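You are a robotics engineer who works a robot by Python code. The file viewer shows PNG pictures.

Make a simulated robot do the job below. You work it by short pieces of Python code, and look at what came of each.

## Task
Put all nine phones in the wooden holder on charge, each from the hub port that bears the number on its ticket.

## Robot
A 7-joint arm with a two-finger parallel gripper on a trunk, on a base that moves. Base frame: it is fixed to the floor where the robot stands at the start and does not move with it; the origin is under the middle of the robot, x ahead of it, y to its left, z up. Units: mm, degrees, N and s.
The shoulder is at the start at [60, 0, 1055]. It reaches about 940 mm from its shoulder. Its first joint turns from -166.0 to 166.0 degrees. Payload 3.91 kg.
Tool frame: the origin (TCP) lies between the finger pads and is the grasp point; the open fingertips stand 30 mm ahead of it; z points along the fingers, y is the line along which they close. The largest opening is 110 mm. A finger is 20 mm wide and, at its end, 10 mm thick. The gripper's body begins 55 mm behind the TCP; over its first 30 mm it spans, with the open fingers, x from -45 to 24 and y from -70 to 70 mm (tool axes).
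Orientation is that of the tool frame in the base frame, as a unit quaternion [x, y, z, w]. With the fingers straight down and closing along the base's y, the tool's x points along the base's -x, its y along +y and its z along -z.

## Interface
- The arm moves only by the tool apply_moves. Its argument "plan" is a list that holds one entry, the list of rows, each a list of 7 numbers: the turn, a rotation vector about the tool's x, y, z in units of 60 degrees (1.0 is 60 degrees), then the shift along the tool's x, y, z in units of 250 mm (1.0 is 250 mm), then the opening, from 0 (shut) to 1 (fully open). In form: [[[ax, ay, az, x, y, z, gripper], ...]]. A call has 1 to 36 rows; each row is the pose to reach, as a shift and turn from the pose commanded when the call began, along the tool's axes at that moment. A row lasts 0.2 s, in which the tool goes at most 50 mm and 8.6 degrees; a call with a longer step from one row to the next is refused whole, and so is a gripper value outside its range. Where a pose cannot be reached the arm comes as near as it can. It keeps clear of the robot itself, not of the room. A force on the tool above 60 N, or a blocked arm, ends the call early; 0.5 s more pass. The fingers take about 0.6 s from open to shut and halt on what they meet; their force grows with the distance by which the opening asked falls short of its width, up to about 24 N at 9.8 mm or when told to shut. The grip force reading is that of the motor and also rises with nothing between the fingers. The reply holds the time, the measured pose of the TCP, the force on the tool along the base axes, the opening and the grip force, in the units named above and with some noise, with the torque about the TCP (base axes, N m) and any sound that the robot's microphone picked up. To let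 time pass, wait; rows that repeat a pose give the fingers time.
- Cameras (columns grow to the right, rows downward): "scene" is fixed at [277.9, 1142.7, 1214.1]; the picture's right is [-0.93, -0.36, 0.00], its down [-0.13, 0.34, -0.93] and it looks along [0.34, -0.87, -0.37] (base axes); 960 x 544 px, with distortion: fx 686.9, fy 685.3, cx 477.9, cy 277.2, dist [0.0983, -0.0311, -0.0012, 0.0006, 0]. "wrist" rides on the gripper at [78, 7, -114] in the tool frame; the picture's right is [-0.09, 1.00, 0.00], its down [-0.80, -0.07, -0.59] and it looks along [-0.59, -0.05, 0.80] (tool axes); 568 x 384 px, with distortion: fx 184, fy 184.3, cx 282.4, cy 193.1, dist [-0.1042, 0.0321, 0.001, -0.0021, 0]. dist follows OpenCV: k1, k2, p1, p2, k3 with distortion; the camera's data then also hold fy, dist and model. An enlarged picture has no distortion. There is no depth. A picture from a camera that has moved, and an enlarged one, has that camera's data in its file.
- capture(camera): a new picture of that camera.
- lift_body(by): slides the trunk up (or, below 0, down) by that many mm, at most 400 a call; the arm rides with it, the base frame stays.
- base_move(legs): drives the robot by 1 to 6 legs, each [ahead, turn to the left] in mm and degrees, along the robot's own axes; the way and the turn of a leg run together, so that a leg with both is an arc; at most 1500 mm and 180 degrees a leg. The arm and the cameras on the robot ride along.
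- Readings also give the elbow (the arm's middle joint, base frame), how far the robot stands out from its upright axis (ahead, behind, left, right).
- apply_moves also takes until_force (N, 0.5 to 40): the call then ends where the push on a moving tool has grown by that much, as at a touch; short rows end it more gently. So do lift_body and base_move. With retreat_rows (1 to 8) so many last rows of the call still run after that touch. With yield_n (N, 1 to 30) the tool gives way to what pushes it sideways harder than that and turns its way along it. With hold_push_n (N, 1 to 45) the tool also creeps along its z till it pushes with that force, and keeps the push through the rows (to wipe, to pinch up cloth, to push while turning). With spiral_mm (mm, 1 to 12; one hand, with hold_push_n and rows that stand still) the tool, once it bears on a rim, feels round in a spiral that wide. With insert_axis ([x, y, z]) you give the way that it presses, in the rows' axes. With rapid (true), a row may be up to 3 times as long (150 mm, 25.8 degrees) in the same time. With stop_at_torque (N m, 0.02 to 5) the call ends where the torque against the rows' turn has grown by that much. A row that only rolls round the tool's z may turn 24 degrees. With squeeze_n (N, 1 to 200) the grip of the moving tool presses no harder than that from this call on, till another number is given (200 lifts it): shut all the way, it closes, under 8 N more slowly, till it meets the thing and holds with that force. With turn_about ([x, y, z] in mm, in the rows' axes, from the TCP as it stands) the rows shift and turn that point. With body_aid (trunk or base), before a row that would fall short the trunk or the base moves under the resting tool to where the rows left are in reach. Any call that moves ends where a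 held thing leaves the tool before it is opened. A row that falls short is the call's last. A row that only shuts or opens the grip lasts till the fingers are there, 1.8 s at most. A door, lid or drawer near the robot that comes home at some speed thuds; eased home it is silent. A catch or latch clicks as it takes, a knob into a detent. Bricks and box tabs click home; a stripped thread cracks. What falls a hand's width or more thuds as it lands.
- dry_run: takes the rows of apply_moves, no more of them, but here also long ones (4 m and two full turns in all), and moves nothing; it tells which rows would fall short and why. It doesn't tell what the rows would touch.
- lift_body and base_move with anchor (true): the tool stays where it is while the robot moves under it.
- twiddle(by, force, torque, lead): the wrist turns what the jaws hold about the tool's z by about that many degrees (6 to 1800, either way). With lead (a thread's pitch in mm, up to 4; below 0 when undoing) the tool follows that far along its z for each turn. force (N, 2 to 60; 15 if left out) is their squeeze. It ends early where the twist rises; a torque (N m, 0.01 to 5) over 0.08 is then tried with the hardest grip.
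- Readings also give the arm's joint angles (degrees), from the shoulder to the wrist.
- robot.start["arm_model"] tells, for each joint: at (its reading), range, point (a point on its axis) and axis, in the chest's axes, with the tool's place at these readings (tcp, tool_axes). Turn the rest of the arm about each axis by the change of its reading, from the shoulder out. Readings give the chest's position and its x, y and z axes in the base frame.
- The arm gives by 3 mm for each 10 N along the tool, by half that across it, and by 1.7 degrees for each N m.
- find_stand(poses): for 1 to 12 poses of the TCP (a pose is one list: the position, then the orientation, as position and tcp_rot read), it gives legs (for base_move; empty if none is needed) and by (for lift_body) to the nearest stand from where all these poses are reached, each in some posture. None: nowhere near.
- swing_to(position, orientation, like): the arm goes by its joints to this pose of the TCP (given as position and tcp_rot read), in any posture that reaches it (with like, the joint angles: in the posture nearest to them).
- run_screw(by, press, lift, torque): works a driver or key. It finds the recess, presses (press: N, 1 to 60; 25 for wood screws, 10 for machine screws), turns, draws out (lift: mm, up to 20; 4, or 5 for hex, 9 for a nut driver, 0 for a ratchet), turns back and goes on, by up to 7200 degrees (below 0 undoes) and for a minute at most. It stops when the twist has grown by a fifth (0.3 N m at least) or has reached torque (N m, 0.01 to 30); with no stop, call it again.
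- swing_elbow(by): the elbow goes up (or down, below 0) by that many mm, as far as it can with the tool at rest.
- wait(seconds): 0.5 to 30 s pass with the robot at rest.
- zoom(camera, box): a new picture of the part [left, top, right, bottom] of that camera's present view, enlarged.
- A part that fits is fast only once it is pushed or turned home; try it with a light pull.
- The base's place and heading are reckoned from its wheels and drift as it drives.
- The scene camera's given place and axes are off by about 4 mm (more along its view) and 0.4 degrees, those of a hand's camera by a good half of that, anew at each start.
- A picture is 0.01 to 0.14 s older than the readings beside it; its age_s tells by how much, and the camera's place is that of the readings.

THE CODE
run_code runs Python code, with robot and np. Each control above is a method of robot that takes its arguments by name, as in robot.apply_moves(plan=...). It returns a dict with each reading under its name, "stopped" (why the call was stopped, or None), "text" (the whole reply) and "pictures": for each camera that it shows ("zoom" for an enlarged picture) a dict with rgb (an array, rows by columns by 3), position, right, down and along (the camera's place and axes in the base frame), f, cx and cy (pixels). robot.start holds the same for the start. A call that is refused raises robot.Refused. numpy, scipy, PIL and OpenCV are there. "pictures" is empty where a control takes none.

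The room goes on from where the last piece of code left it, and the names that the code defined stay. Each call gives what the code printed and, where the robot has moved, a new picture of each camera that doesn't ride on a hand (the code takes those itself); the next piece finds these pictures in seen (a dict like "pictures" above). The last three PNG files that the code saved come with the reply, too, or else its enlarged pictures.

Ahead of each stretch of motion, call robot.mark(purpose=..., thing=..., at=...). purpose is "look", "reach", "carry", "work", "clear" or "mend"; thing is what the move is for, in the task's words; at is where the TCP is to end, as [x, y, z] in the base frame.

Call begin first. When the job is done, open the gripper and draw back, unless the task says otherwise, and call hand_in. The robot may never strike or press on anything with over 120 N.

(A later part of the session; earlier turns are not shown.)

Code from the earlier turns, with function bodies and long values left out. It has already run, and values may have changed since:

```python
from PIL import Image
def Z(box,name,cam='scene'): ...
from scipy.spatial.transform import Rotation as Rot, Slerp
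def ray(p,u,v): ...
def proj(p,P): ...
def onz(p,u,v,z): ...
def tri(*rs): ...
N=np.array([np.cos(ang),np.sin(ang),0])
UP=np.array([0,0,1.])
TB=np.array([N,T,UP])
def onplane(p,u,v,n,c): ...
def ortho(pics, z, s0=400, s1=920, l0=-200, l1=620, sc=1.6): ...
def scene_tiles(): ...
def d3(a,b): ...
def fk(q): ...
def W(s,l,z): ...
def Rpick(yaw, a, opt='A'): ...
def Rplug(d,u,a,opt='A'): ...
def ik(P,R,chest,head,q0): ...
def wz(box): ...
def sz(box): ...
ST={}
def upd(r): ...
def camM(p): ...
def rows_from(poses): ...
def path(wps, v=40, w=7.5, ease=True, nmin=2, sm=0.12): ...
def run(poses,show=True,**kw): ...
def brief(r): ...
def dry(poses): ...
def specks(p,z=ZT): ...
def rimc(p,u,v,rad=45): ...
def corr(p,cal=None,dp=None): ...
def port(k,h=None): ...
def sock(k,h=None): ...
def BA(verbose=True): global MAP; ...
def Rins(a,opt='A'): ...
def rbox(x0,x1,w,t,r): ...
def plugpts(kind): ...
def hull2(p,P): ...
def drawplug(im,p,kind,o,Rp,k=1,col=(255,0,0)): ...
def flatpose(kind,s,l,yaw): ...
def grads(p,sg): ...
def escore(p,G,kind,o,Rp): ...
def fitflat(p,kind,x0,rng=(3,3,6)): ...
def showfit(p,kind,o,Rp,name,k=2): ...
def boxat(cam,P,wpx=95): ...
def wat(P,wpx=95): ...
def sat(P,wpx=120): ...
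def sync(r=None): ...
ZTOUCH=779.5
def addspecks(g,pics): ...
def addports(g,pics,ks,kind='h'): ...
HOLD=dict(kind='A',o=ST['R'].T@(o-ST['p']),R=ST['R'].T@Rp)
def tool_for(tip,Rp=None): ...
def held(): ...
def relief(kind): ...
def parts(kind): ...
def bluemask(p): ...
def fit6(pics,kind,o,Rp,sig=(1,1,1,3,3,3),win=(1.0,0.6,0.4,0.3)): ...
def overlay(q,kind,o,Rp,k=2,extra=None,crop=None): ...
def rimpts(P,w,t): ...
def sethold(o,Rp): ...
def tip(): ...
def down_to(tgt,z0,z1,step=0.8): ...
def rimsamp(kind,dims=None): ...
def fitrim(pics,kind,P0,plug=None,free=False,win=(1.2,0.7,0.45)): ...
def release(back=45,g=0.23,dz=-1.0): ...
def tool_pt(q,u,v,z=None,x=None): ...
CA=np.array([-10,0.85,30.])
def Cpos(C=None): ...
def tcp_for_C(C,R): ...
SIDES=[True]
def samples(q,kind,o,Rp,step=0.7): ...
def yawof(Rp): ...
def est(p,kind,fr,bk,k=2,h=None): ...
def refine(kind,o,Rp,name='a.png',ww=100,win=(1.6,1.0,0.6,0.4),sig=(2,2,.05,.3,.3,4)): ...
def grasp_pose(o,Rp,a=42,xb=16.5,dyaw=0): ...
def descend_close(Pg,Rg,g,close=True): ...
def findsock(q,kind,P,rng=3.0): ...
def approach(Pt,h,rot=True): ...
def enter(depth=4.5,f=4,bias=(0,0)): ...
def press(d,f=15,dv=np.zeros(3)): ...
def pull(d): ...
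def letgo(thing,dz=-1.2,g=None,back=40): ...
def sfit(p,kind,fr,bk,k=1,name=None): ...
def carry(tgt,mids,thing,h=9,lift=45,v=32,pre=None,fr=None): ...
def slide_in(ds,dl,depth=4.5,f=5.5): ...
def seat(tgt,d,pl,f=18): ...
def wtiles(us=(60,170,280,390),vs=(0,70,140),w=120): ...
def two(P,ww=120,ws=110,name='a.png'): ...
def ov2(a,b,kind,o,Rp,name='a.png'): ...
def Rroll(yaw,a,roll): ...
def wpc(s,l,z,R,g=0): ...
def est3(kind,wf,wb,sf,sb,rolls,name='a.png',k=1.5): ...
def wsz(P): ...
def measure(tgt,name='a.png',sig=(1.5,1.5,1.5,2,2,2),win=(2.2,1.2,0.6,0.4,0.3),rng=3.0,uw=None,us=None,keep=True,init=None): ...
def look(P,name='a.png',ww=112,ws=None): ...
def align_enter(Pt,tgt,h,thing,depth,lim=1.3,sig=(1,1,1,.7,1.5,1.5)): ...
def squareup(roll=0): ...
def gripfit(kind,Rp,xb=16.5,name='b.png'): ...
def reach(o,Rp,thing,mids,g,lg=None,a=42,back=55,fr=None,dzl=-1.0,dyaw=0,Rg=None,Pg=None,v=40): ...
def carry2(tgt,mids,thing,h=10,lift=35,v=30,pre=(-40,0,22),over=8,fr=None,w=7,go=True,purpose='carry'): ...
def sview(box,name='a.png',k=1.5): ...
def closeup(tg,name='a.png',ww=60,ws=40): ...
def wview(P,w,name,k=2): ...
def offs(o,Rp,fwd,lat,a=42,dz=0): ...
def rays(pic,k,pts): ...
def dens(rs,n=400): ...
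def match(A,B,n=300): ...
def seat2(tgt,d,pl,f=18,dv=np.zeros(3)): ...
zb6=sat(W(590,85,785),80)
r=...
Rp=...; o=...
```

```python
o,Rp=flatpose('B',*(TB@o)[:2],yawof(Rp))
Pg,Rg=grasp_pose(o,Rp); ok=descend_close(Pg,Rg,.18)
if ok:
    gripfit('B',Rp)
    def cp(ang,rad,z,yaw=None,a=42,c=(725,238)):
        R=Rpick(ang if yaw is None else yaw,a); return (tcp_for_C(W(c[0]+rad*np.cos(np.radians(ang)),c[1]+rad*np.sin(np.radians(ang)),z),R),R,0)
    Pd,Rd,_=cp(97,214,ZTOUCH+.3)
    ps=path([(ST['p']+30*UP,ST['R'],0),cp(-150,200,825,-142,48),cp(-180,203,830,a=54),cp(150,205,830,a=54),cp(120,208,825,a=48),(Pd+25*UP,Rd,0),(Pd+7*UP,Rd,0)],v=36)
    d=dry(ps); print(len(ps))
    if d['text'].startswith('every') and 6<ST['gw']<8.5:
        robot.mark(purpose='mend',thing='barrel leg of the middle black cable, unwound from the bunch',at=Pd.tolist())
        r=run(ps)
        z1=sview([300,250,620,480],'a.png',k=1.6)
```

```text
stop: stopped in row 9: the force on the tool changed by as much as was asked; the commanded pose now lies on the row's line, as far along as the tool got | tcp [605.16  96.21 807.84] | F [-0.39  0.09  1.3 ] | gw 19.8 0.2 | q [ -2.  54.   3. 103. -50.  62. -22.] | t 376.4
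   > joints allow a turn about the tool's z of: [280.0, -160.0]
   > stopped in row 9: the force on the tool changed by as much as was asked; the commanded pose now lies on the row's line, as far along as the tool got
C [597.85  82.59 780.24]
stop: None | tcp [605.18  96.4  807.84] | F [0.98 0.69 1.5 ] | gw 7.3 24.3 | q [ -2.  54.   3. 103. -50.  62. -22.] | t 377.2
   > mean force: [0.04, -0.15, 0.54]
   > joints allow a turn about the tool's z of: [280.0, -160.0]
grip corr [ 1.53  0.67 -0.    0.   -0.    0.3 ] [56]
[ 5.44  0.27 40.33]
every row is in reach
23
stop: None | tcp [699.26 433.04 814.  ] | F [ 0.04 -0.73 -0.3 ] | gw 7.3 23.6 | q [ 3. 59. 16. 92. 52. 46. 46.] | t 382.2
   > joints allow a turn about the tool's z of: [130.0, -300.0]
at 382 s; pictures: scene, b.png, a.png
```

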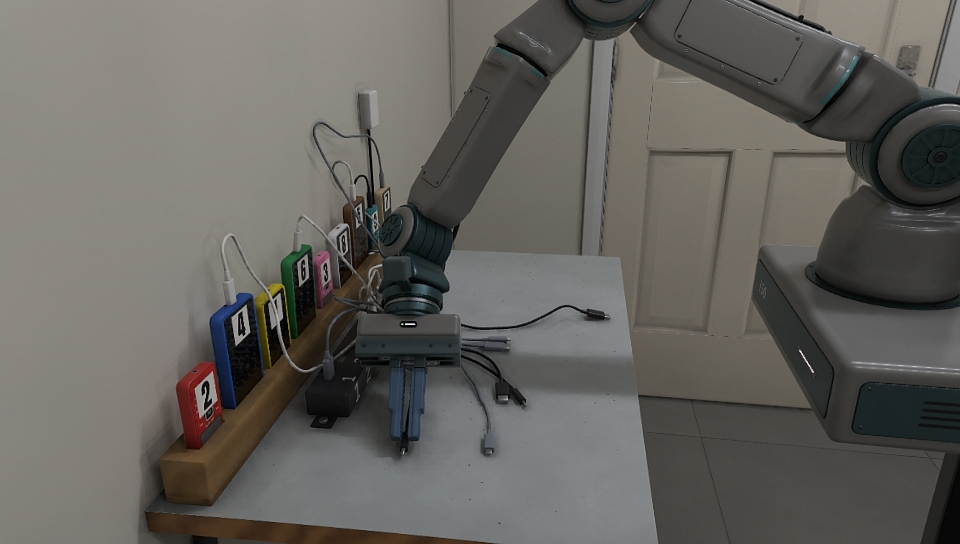

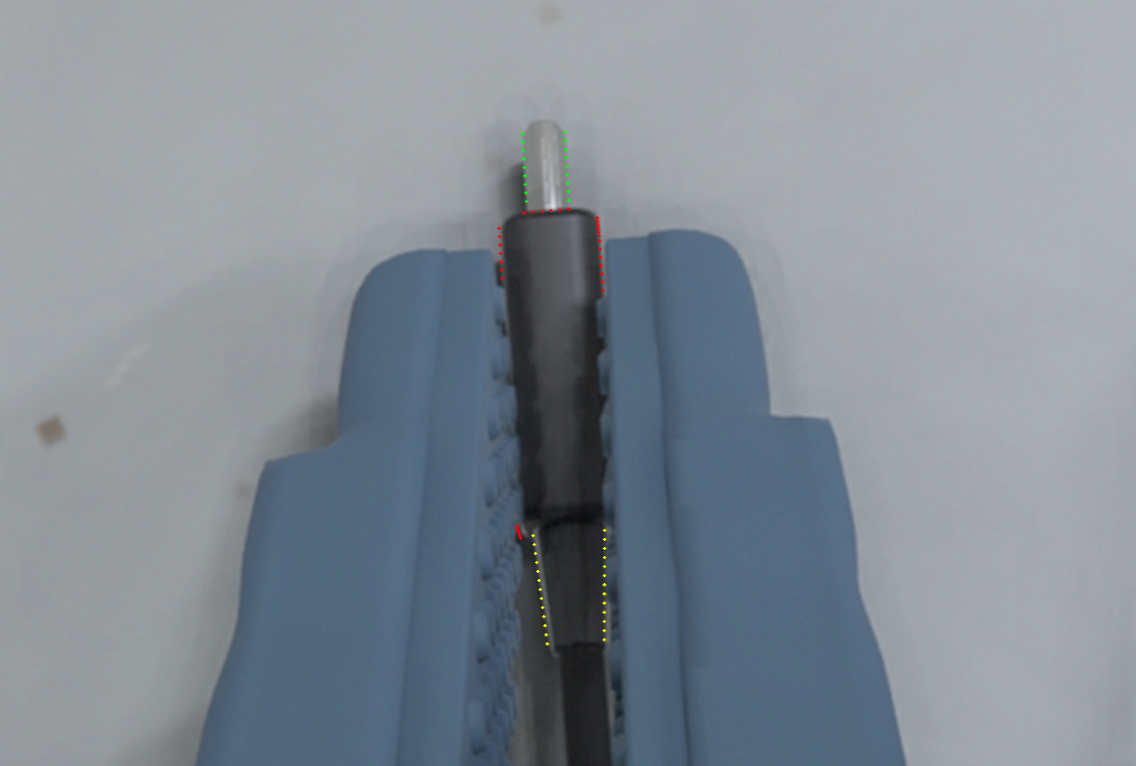

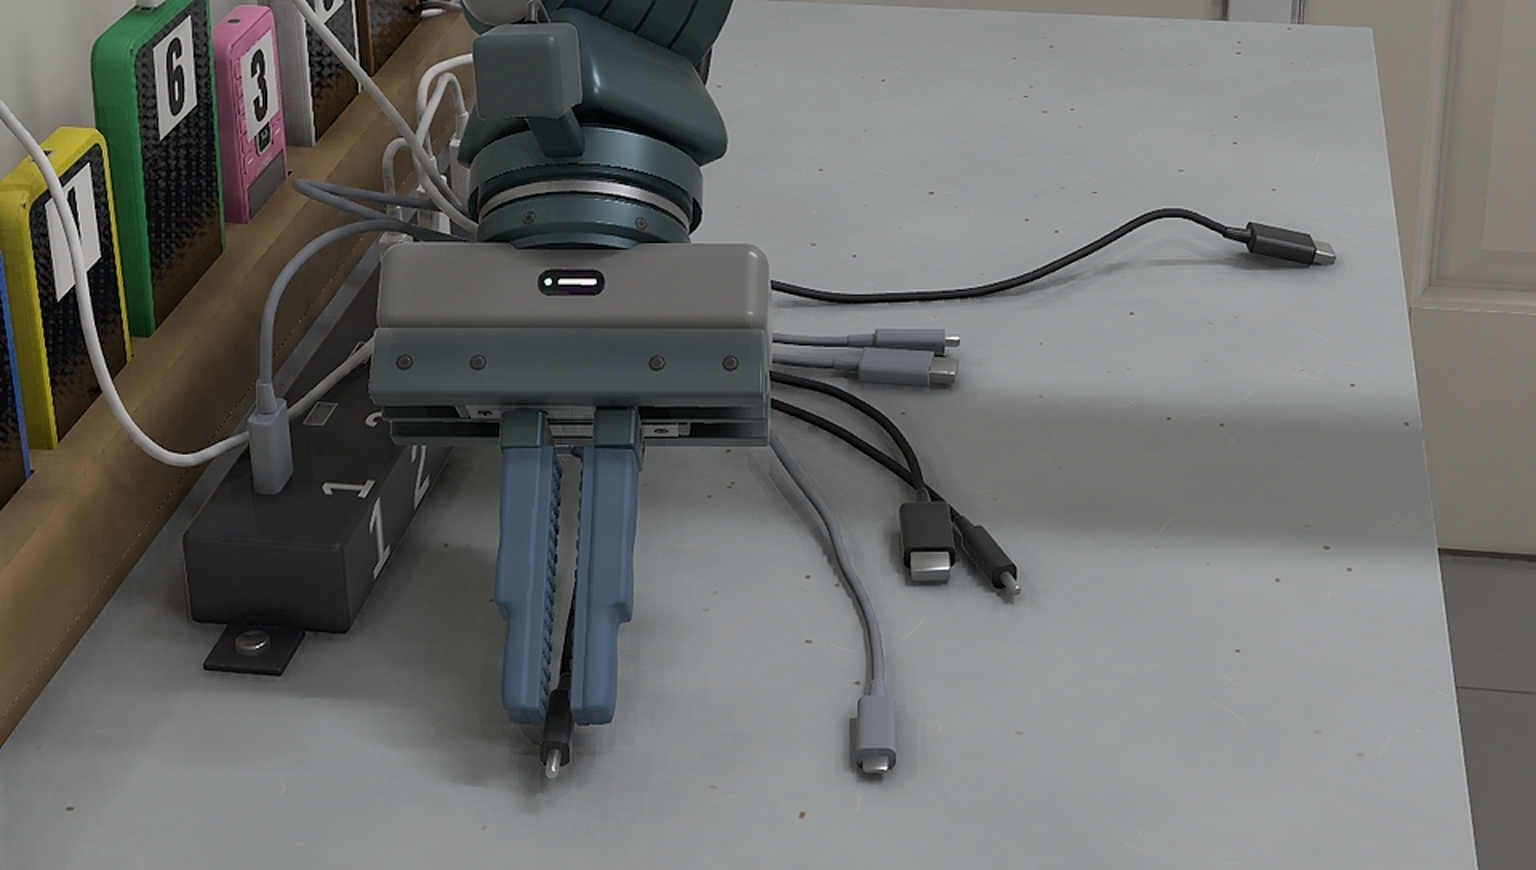

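```python
r=run([(Pd+z*UP,Rd,0) for z in (3.5,1.5,0.3,-0.5)],until_force=2.5); print(TB@Cpos())
zb7=sat(W(500,110,788),90); Image.fromarray(np.clip(255*(zb7['rgb']/255.)**0.7,0,255).astype(np.uint8)).save('a.png')
```

```text
stop: stopped in row 4: the force on the tool changed by as much as was asked; the commanded pose now lies on the row's line, as far along as the tool got | tcp [699.71 436.62 806.45] | F [-0.62 -0.47  0.4 ] | gw 7.3 23.7 | q [ 3. 60. 17. 92. 52. 45. 46.] | t 383.6
   > joints allow a turn about the tool's z of: [130.0, -300.0]
   > stopped in row 4: the force on the tool changed by as much as was asked; the commanded pose now lies on the row's line, as far along as the tool got
[698.8  452.31 779.  ]
at 384 s; pictures: scene, a.png
```

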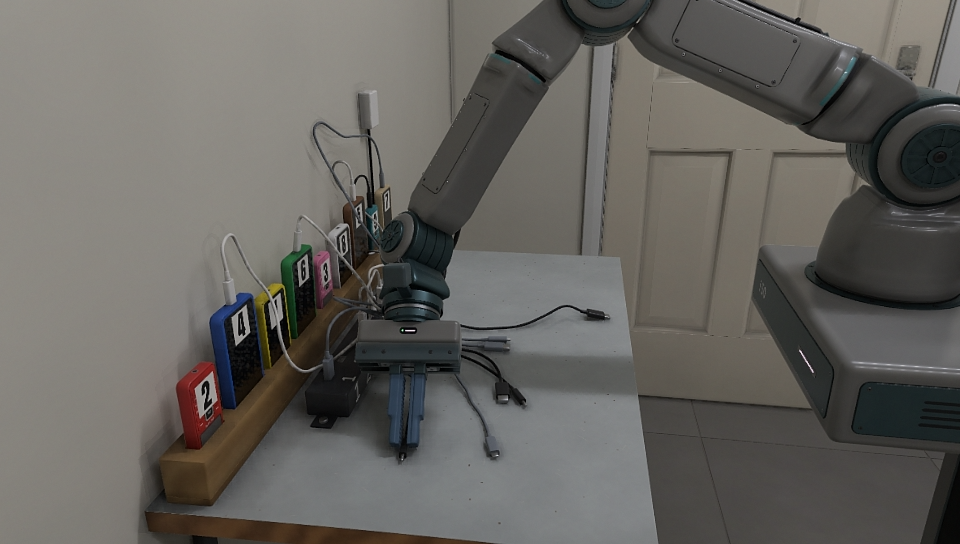

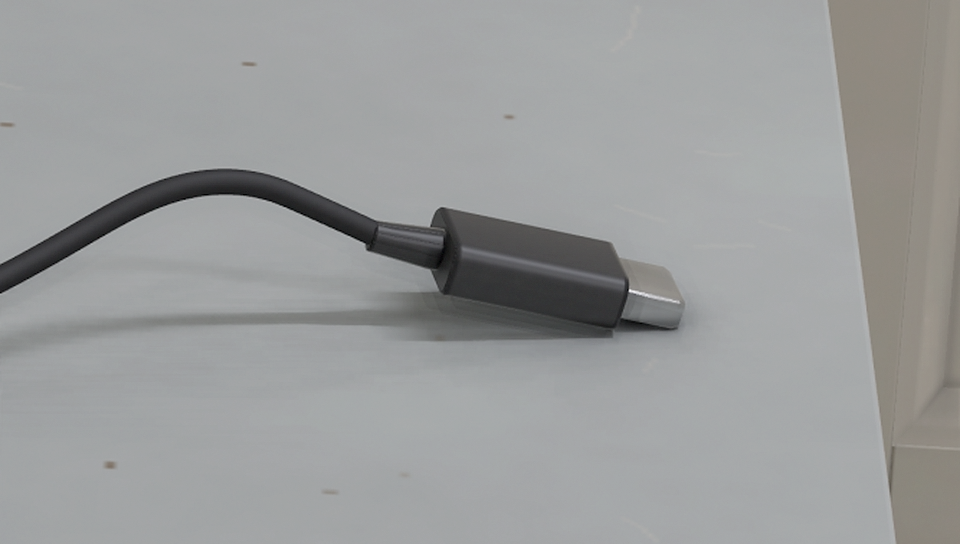

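```python
o,Rp=est(zb7,'A',(619,262),(450,226),k=1,h=9); Rp=Rp@Rot.from_euler('y',11,degrees=True).as_matrix()
o,Rp=flatpose('A',*(TB@o)[:2],-160); Rp=Rp@Rot.from_euler('y',11,degrees=True).as_matrix(); o=o+0.3*UP
SIDES[0]=True; o,Rp,x6,n=fit6([corr(zb7)],'A',o,Rp,(2,2,.2,3,3,4),(2,1.2,.8,.5)); print(TB@o,yawof(Rp),np.degrees(np.arcsin(Rp[2,0])),x6,n)
Image.fromarray(overlay(corr(zb7),'A',o,Rp,1)).save('c.png')
r=reach(o,Rp,'USB plug of the middle black cable',[W(640,330,920),W(550,190,915)],.25,lg='barrel plug of the middle black cable',fr=[.25,.8],back=40,dzl=0.3,a=53)
if r:
    two(o-12*Rp[:,0],110,90,'a.png')
    z1=sview([320,270,540,470],'b.png',k=1.6)
```

```text
[482.06 104.82 784.39] -151.8799944276147 -11.471411609736233 [-0.14  1.84  0.01 20.86  2.03  7.76] [113]
19 every row is in reach
stop: None | tcp [504.19 116.01 831.57] | F [-0.39  0.09  0.3 ] | gw 27.4 0.1 | q [ 10.  43.   7. 117. -28.  57.  -8.] | t 388.9
   > joints allow a turn about the tool's z of: [270.0, -200.0]
at 389 s; pictures: scene, c.png, a.png, b.png
```

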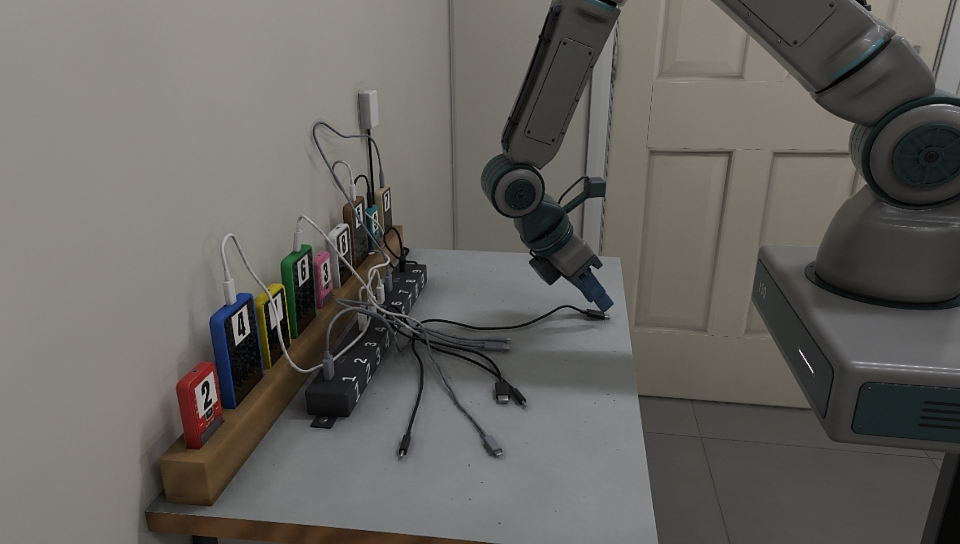

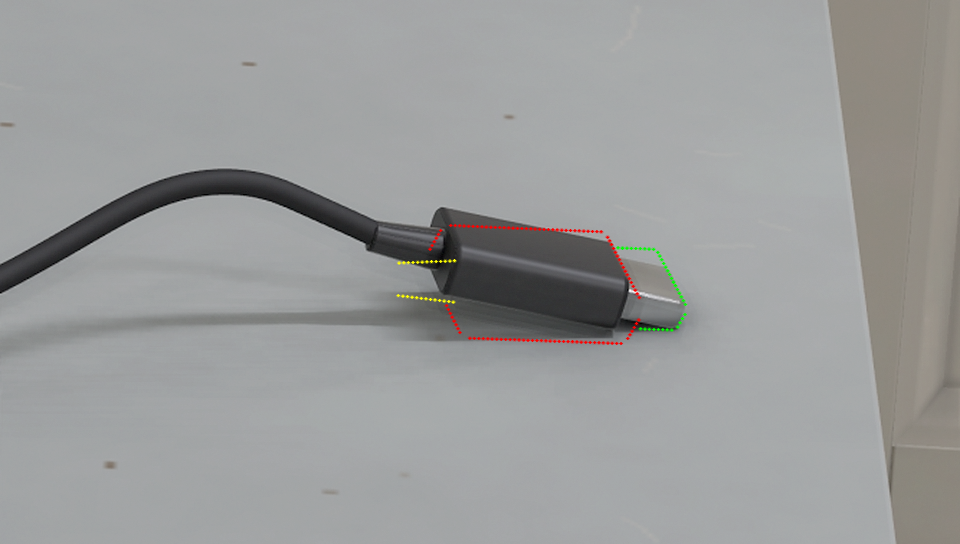

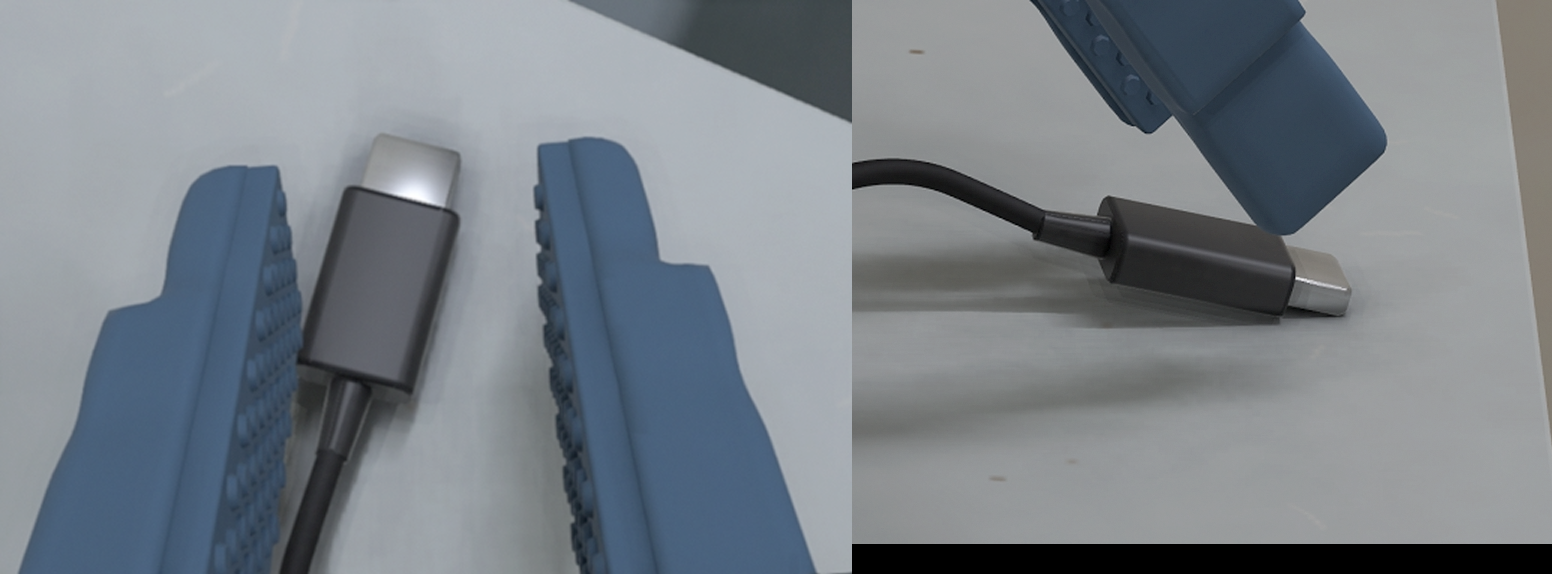

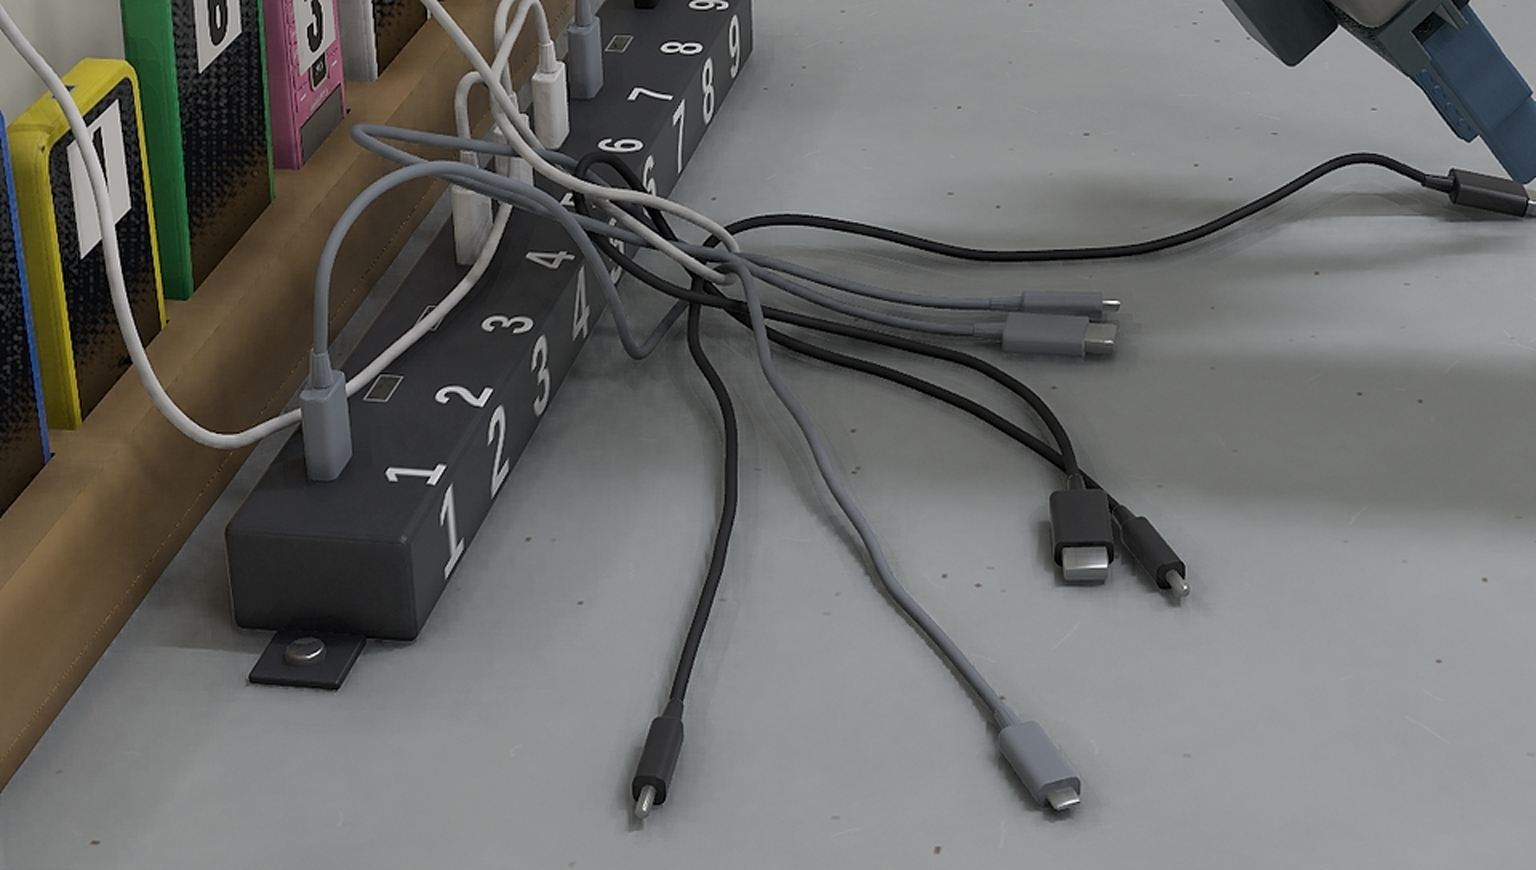

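```python
o,Rp=est3('A',(420,143),(331,452),(1343,286),(1040,222),(0,8,-8))
```

```text
0 [-0.93  0.16 -0.05 -2.93 -0.88 -0.07] [149, 163]
8 [ -0.94   0.11  -0.06 -10.95  -0.89  -0.08] [147, 163]
-8 [-0.93  0.14 -0.02  5.05 -0.88 -0.17] [149, 163]
len 44.200974281352934 shift [ 1.19 -0.02 -0.08] o [483.29 102.6  783.6 ] yaw -170.5441322742881 pitch -13.317858909048507 roll -2.9452691125372317
at 389 s; pictures: a.png
```

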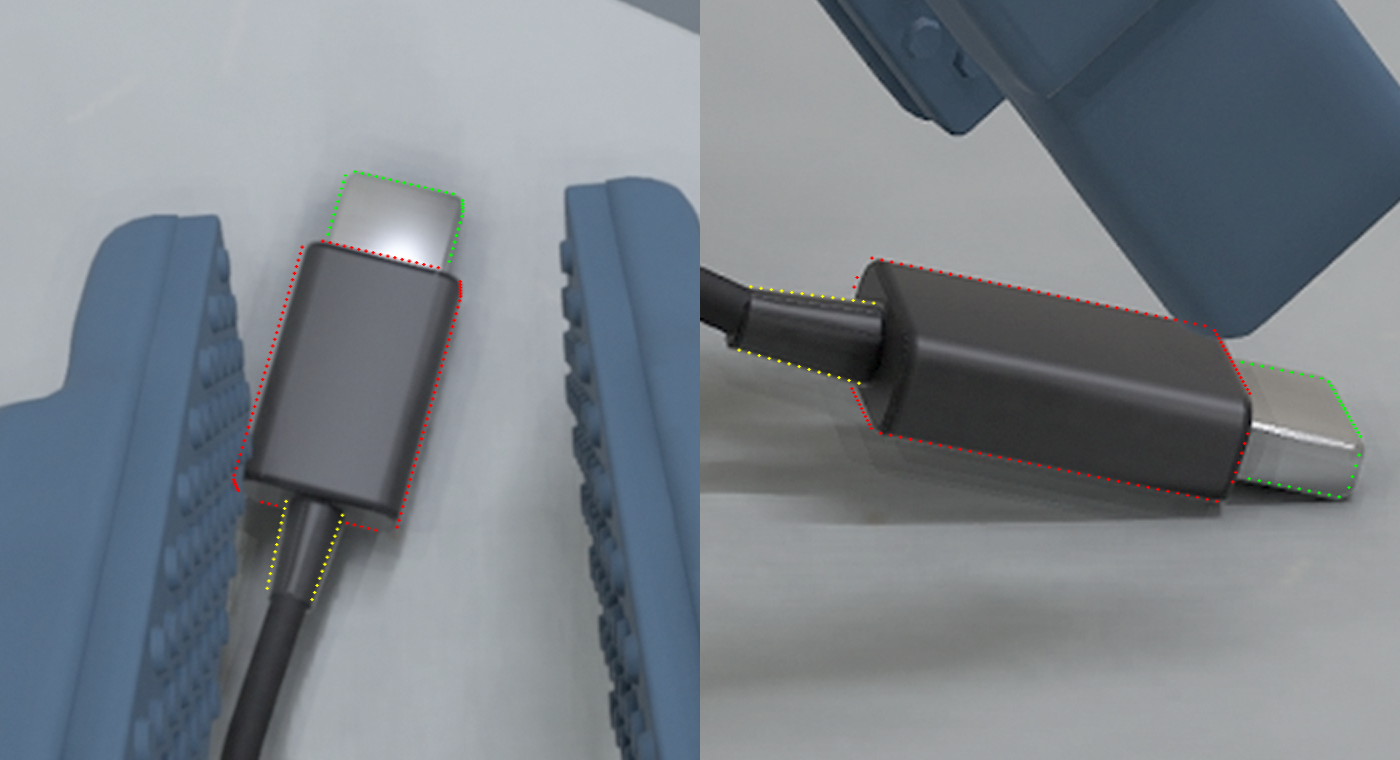

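```python
def grasp6(o,Rp,a=42,xb=16.5,zb=4.5,roll=0):
    d=Rp[:,0]; y=np.cross(UP,d); y/=np.linalg.norm(y); R0_=np.array([d,y,np.cross(d,y)]).T
    pit=np.degrees(np.arcsin(d[2])); R=Rot.from_rotvec(np.radians(roll)*d).as_matrix()@Rpick(yawof(Rp),a-pit)
    R1=Rot.from_rotvec(np.radians(roll)*d).as_matrix()@R0_; C=o-xb*d-zb*R1[:,2]
    return tcp_for_C(C,R),R,R1
def gripfit6(kind,o,Rp,name='b.png'):
    SIDES[0]=False; q=corr(wat(o-12*Rp[:,0],100)); o,Rp,x6,n=fit6([q],kind,o,Rp,(3,1.5,.02,.1,.05,4),(2,1.2,0.7,0.4)); print('grip corr',x6,n)
    Image.fromarray(overlay(q,kind,o,Rp,2)).save(name); HOLD['kind']=kind; sethold(o,Rp); squareup(); print(HOLD['o'],HOLD['R'][:,0])
Pg,Rg,R1=grasp6(o,Rp); print(TB@(Pg+Rg@CA))
r=run(path([(Pg+14*UP,Rg,.25),(Pg+3*UP,Rg,.24),(Pg,Rg,.24)],v=8,w=5)+[(Pg,Rg,.24)])
r=run([(Pg,Rg,0)]*2)
gripfit6('A',o,R1)
if 14<ST['gw']<16.5:
    def cq(ang,rad,z,a=55): return cp(ang,rad,z,a=a,c=(733,195))
    dry(path([cq(-140,270,815),cq(-120,280,815),cq(-120,620,825)],v=45))
    ps=path([(ST['p']+22*UP,ST['R'],0),cq(-145,268,812),cq(-128,272,812),cq(-121,300,812),cq(-120,365,812)],v=25)
    robot.mark(purpose='mend',thing='middle black cable, drawn out of the tangle',at=cq(-120,600,825)[0].tolist())
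    r=run(ps)
    z1=sview([300,220,620,470],'a.png',k=1.6)
```

```text
[500.15 105.41 783.03]
stop: None | tcp [509.91 106.51 813.13] | F [ 0.26  0.25 -0.1 ] | gw 27.4 0.1 | q [ 15.  46.   6. 113. -18.  56.  -4.] | t 391.0
   > joints allow a turn about the tool's z of: [250.0, -210.0]
stop: None | tcp [509.12 105.09 814.05] | F [-0.16  0.65  1.5 ] | gw 15.0 23.7 | q [ 15.  46.   6. 113. -18.  57.  -4.] | t 391.5
   > joints allow a turn about the tool's z of: [250.0, -210.0]
grip corr [ 0.93  1.05  0.    0.01 -0.01 -0.74] [101]
[ 4.36  0.71 40.49] [0.66 0.01 0.75]
every row is in reach
stop: None | tcp [ 556.46 -111.59  841.54] | F [0.21 0.46 0.2 ] | gw 15.0 24.4 | q [ 26.  45.   1. 107. -54.  46. -41.] | t 394.7
   > joints allow a turn about the tool's z of: [310.0, -140.0]
at 395 s; pictures: scene, b.png, a.png
```

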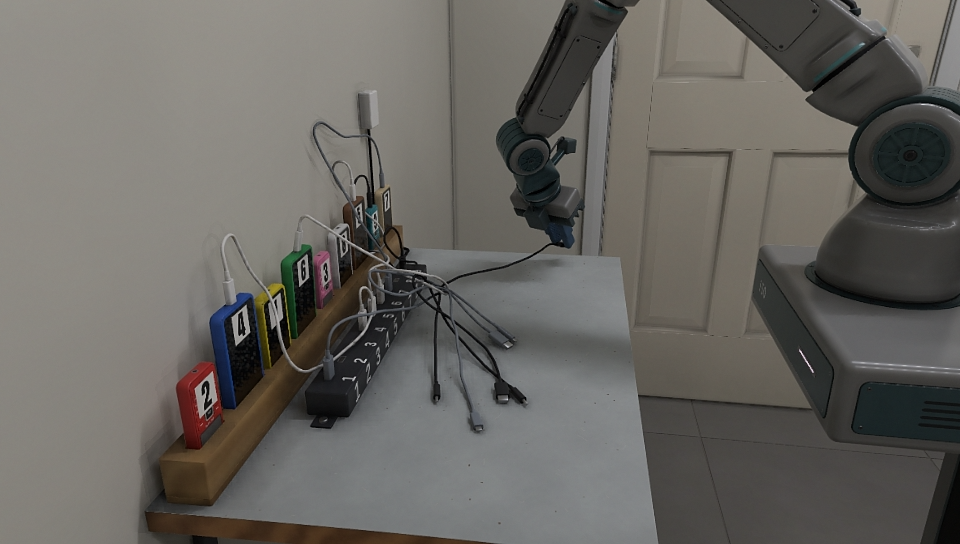

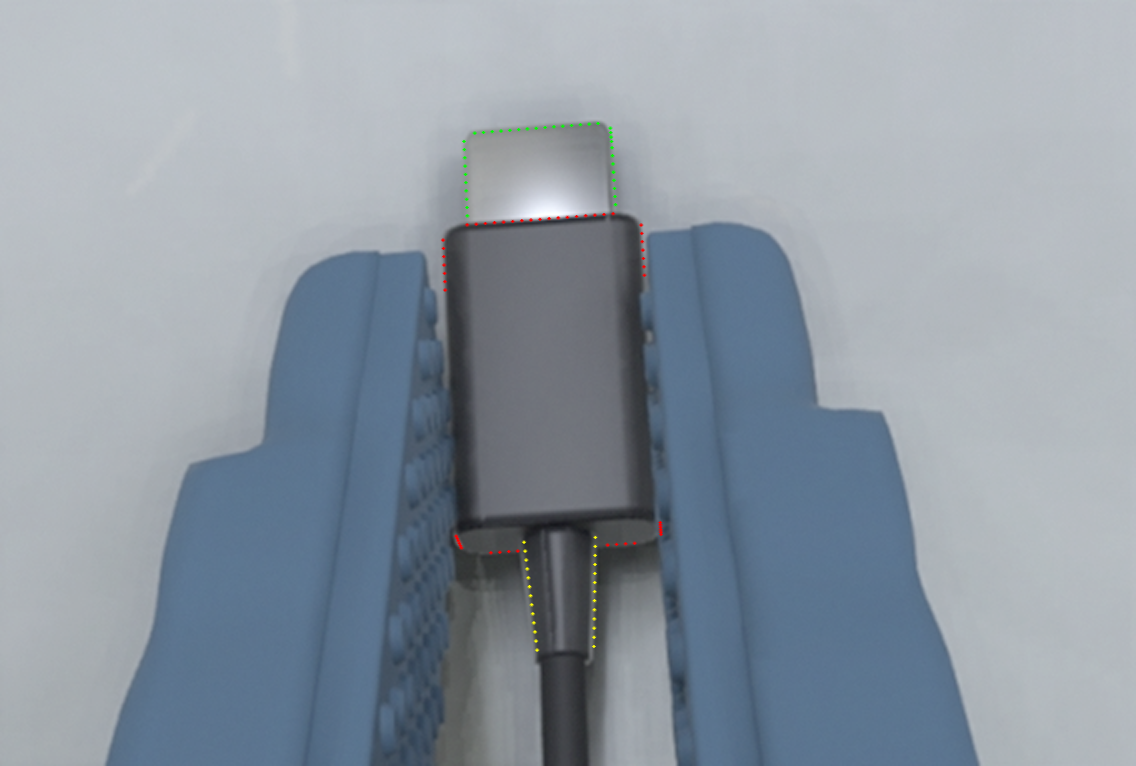

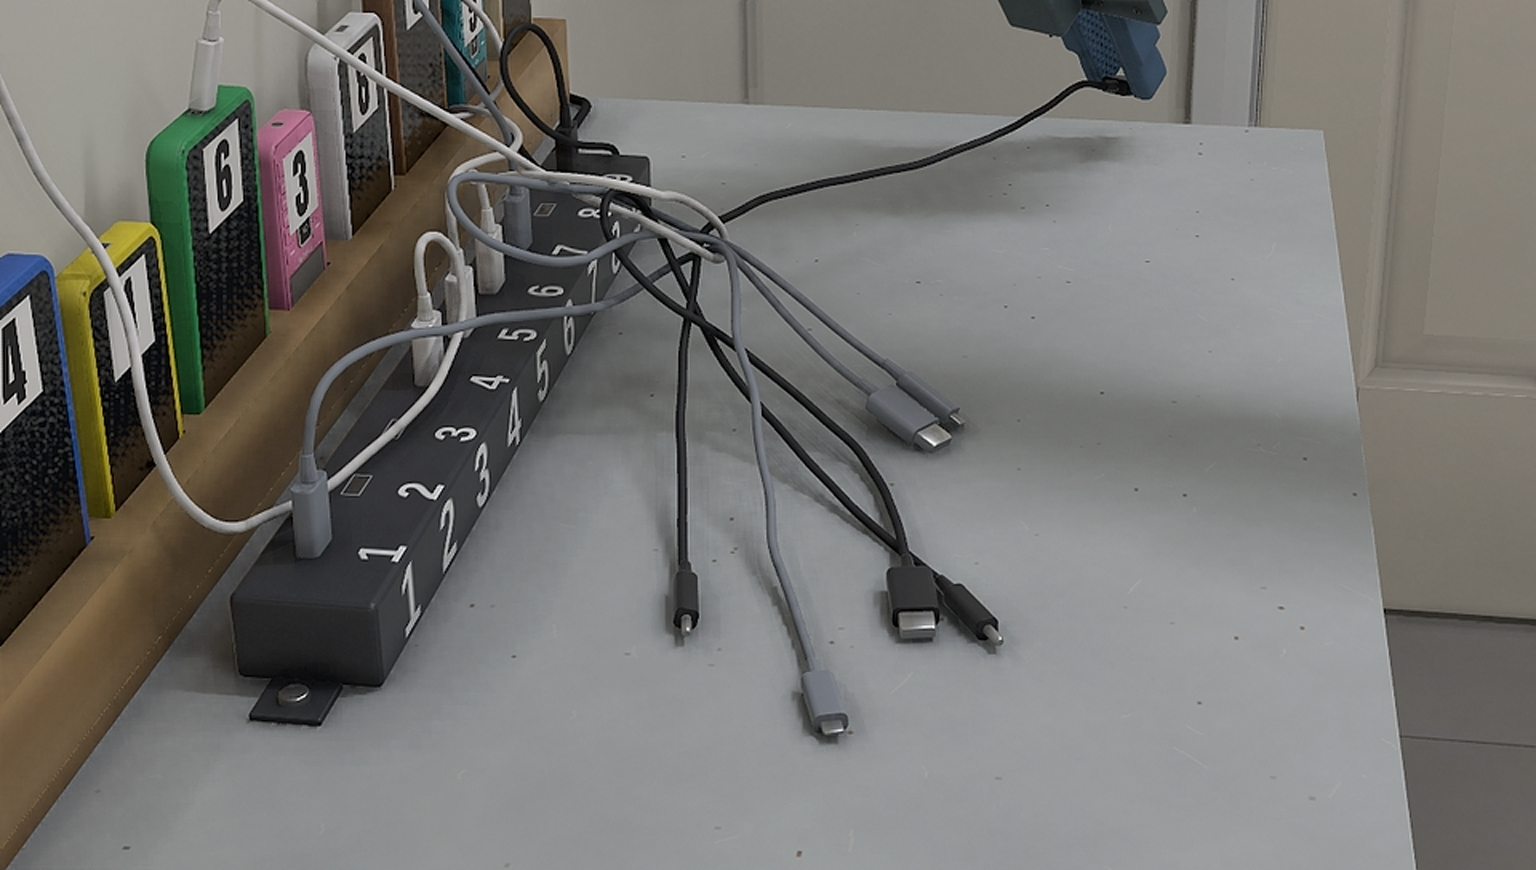

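```python
ps=[cq(-120,r_,812+(r_-365)*0.04) for r_ in np.arange(370,491,10)]
r=run(ps,until_force=2.0)
z1=sview([300,220,620,470],'a.png',k=1.6)
```

```text
stop: None | tcp [ 493.51 -223.45  847.11] | F [-0.05  0.22  0.  ] | gw 15.0 23.8 | q [ 38.  45.  -3. 105. -58.  39. -51.] | t 400.4
   > joints allow a turn about the tool's z of: [320.0, -130.0]
at 400 s; pictures: scene, a.png
```

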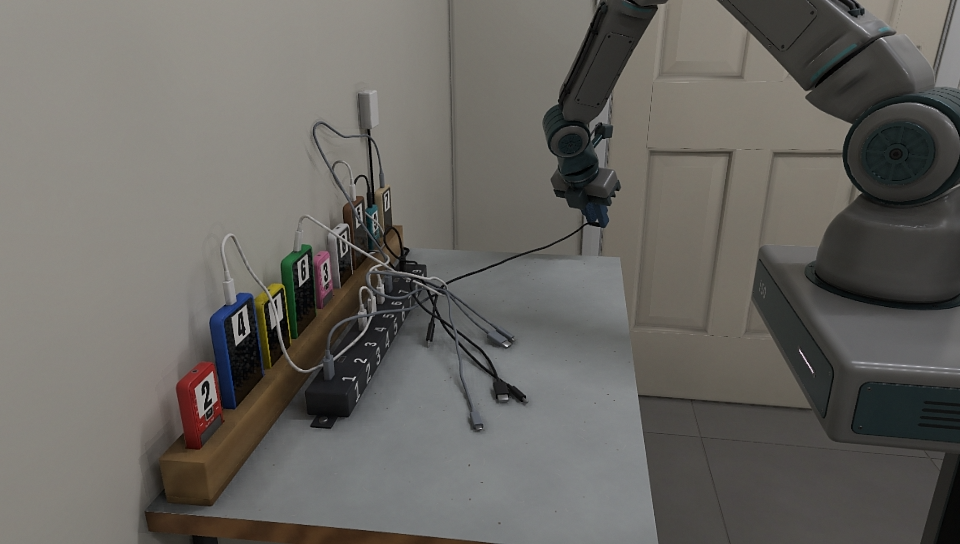

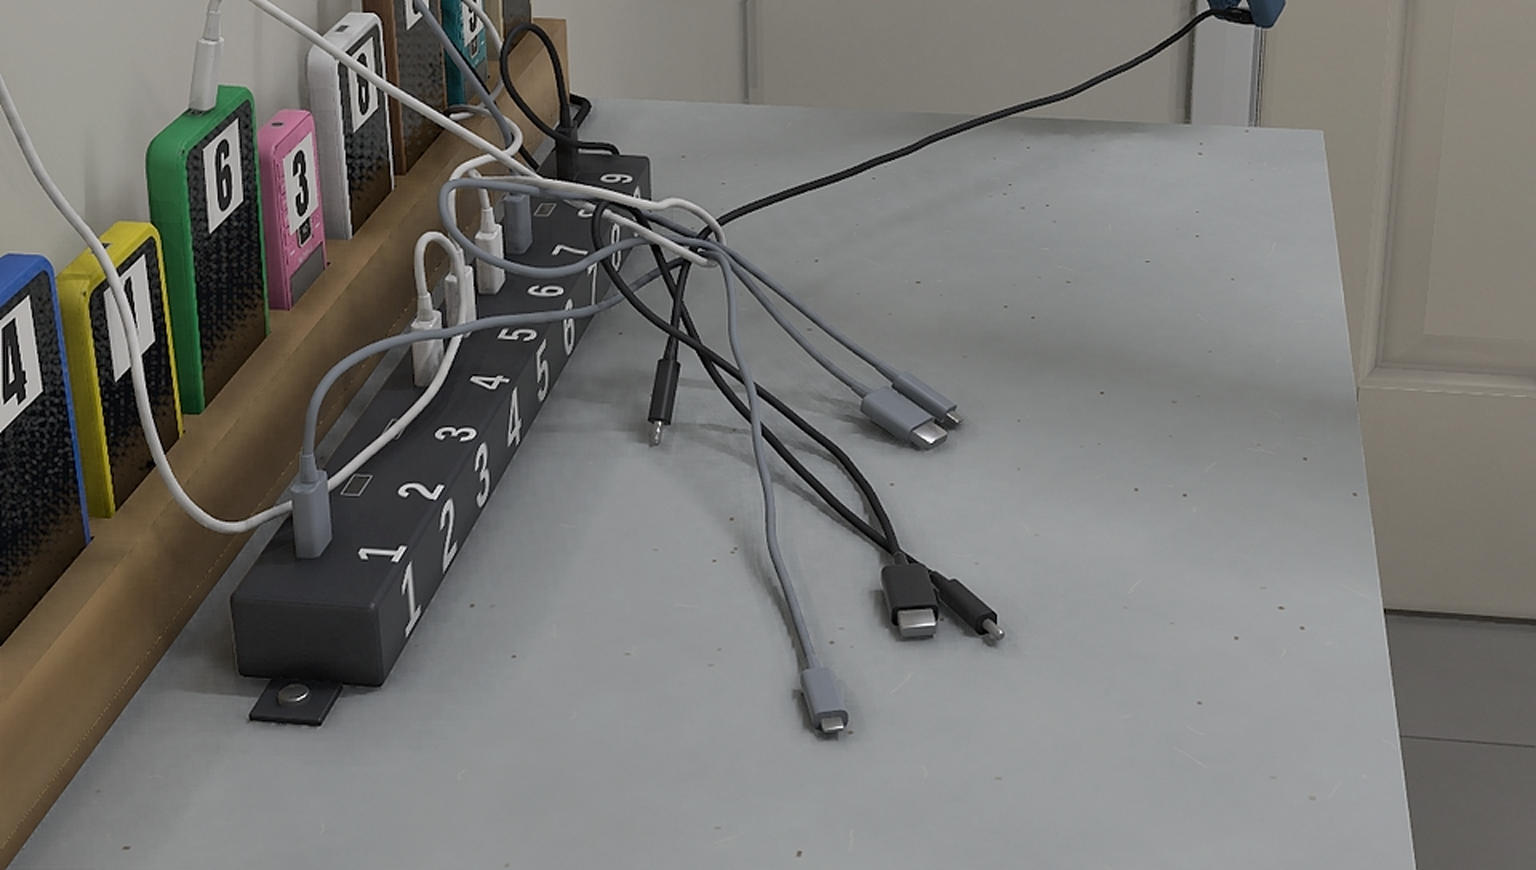

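```python
ps=[cq(-120,r_,817+(r_-490)*0.04) for r_ in np.arange(495,621,10)]
r=run(ps,until_force=2.0)
z1=sview([300,220,620,470],'a.png',k=1.6)
```

```text
stop: stopped in row 8: the force on the tool changed by as much as was asked; the commanded pose now lies on the row's line, as far along as the tool got | tcp [ 463.16 -275.56  847.63] | F [0.38 0.73 0.1 ] | gw 15.0 24.2 | q [ 43.  46.  -5. 102. -58.  36. -57.] | t 404.0
   > joints allow a turn about the tool's z of: [320.0, -120.0]
   > stopped in row 8: the force on the tool changed by as much as was asked; the commanded pose now lies on the row's line, as far along as the tool got
at 404 s; pictures: scene, a.png
```

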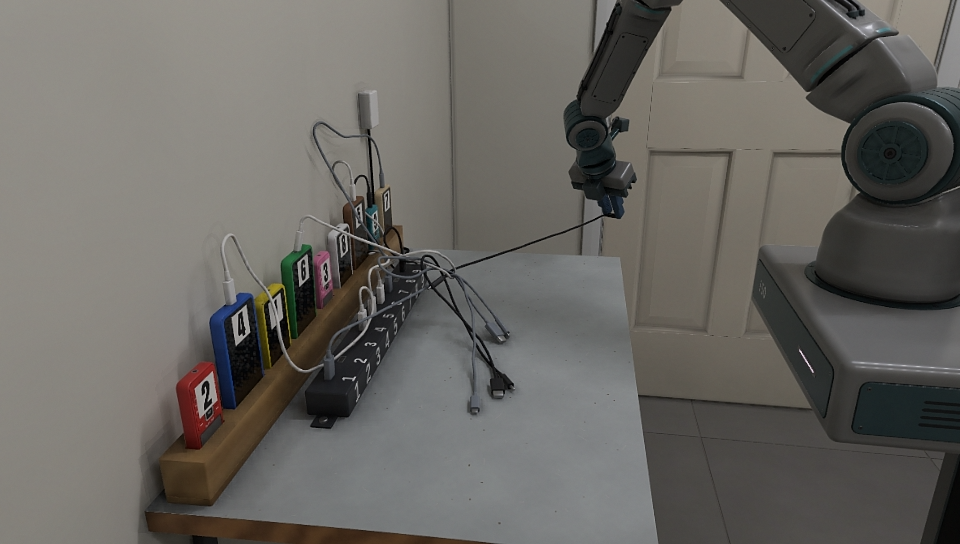

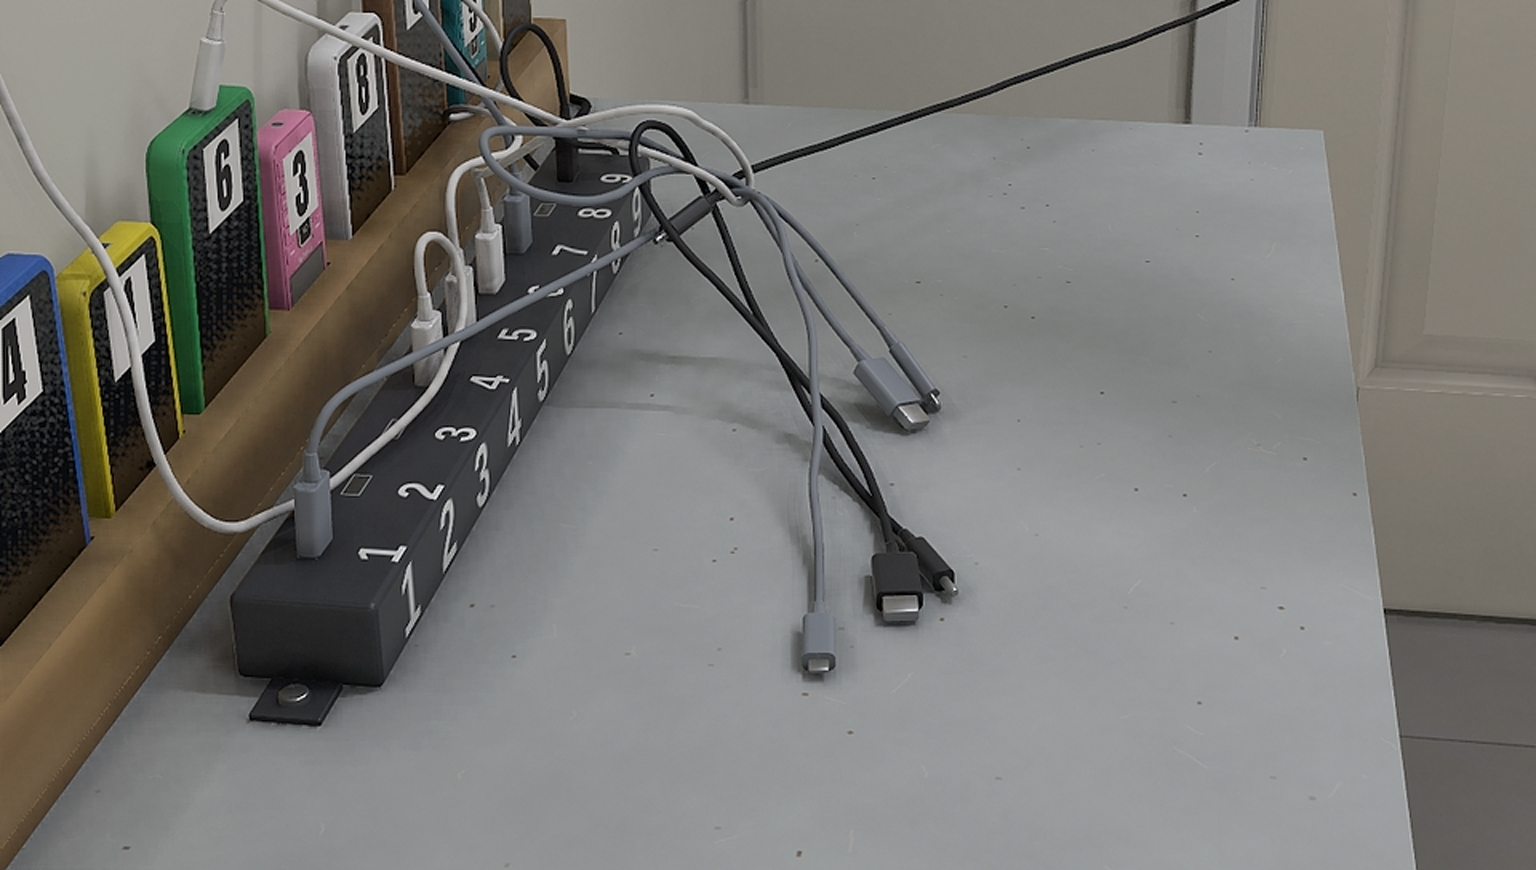

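```python
zc=sview([410,240,480,295],'a.png',k=1.6)
z6=sat(sock(6)+10*UP,70); Image.fromarray(np.clip(255*(z6['rgb']/255.)**0.7,0,255).astype(np.uint8)).save('b.png')
```

```text
at 404 s; pictures: a.png, b.png
```

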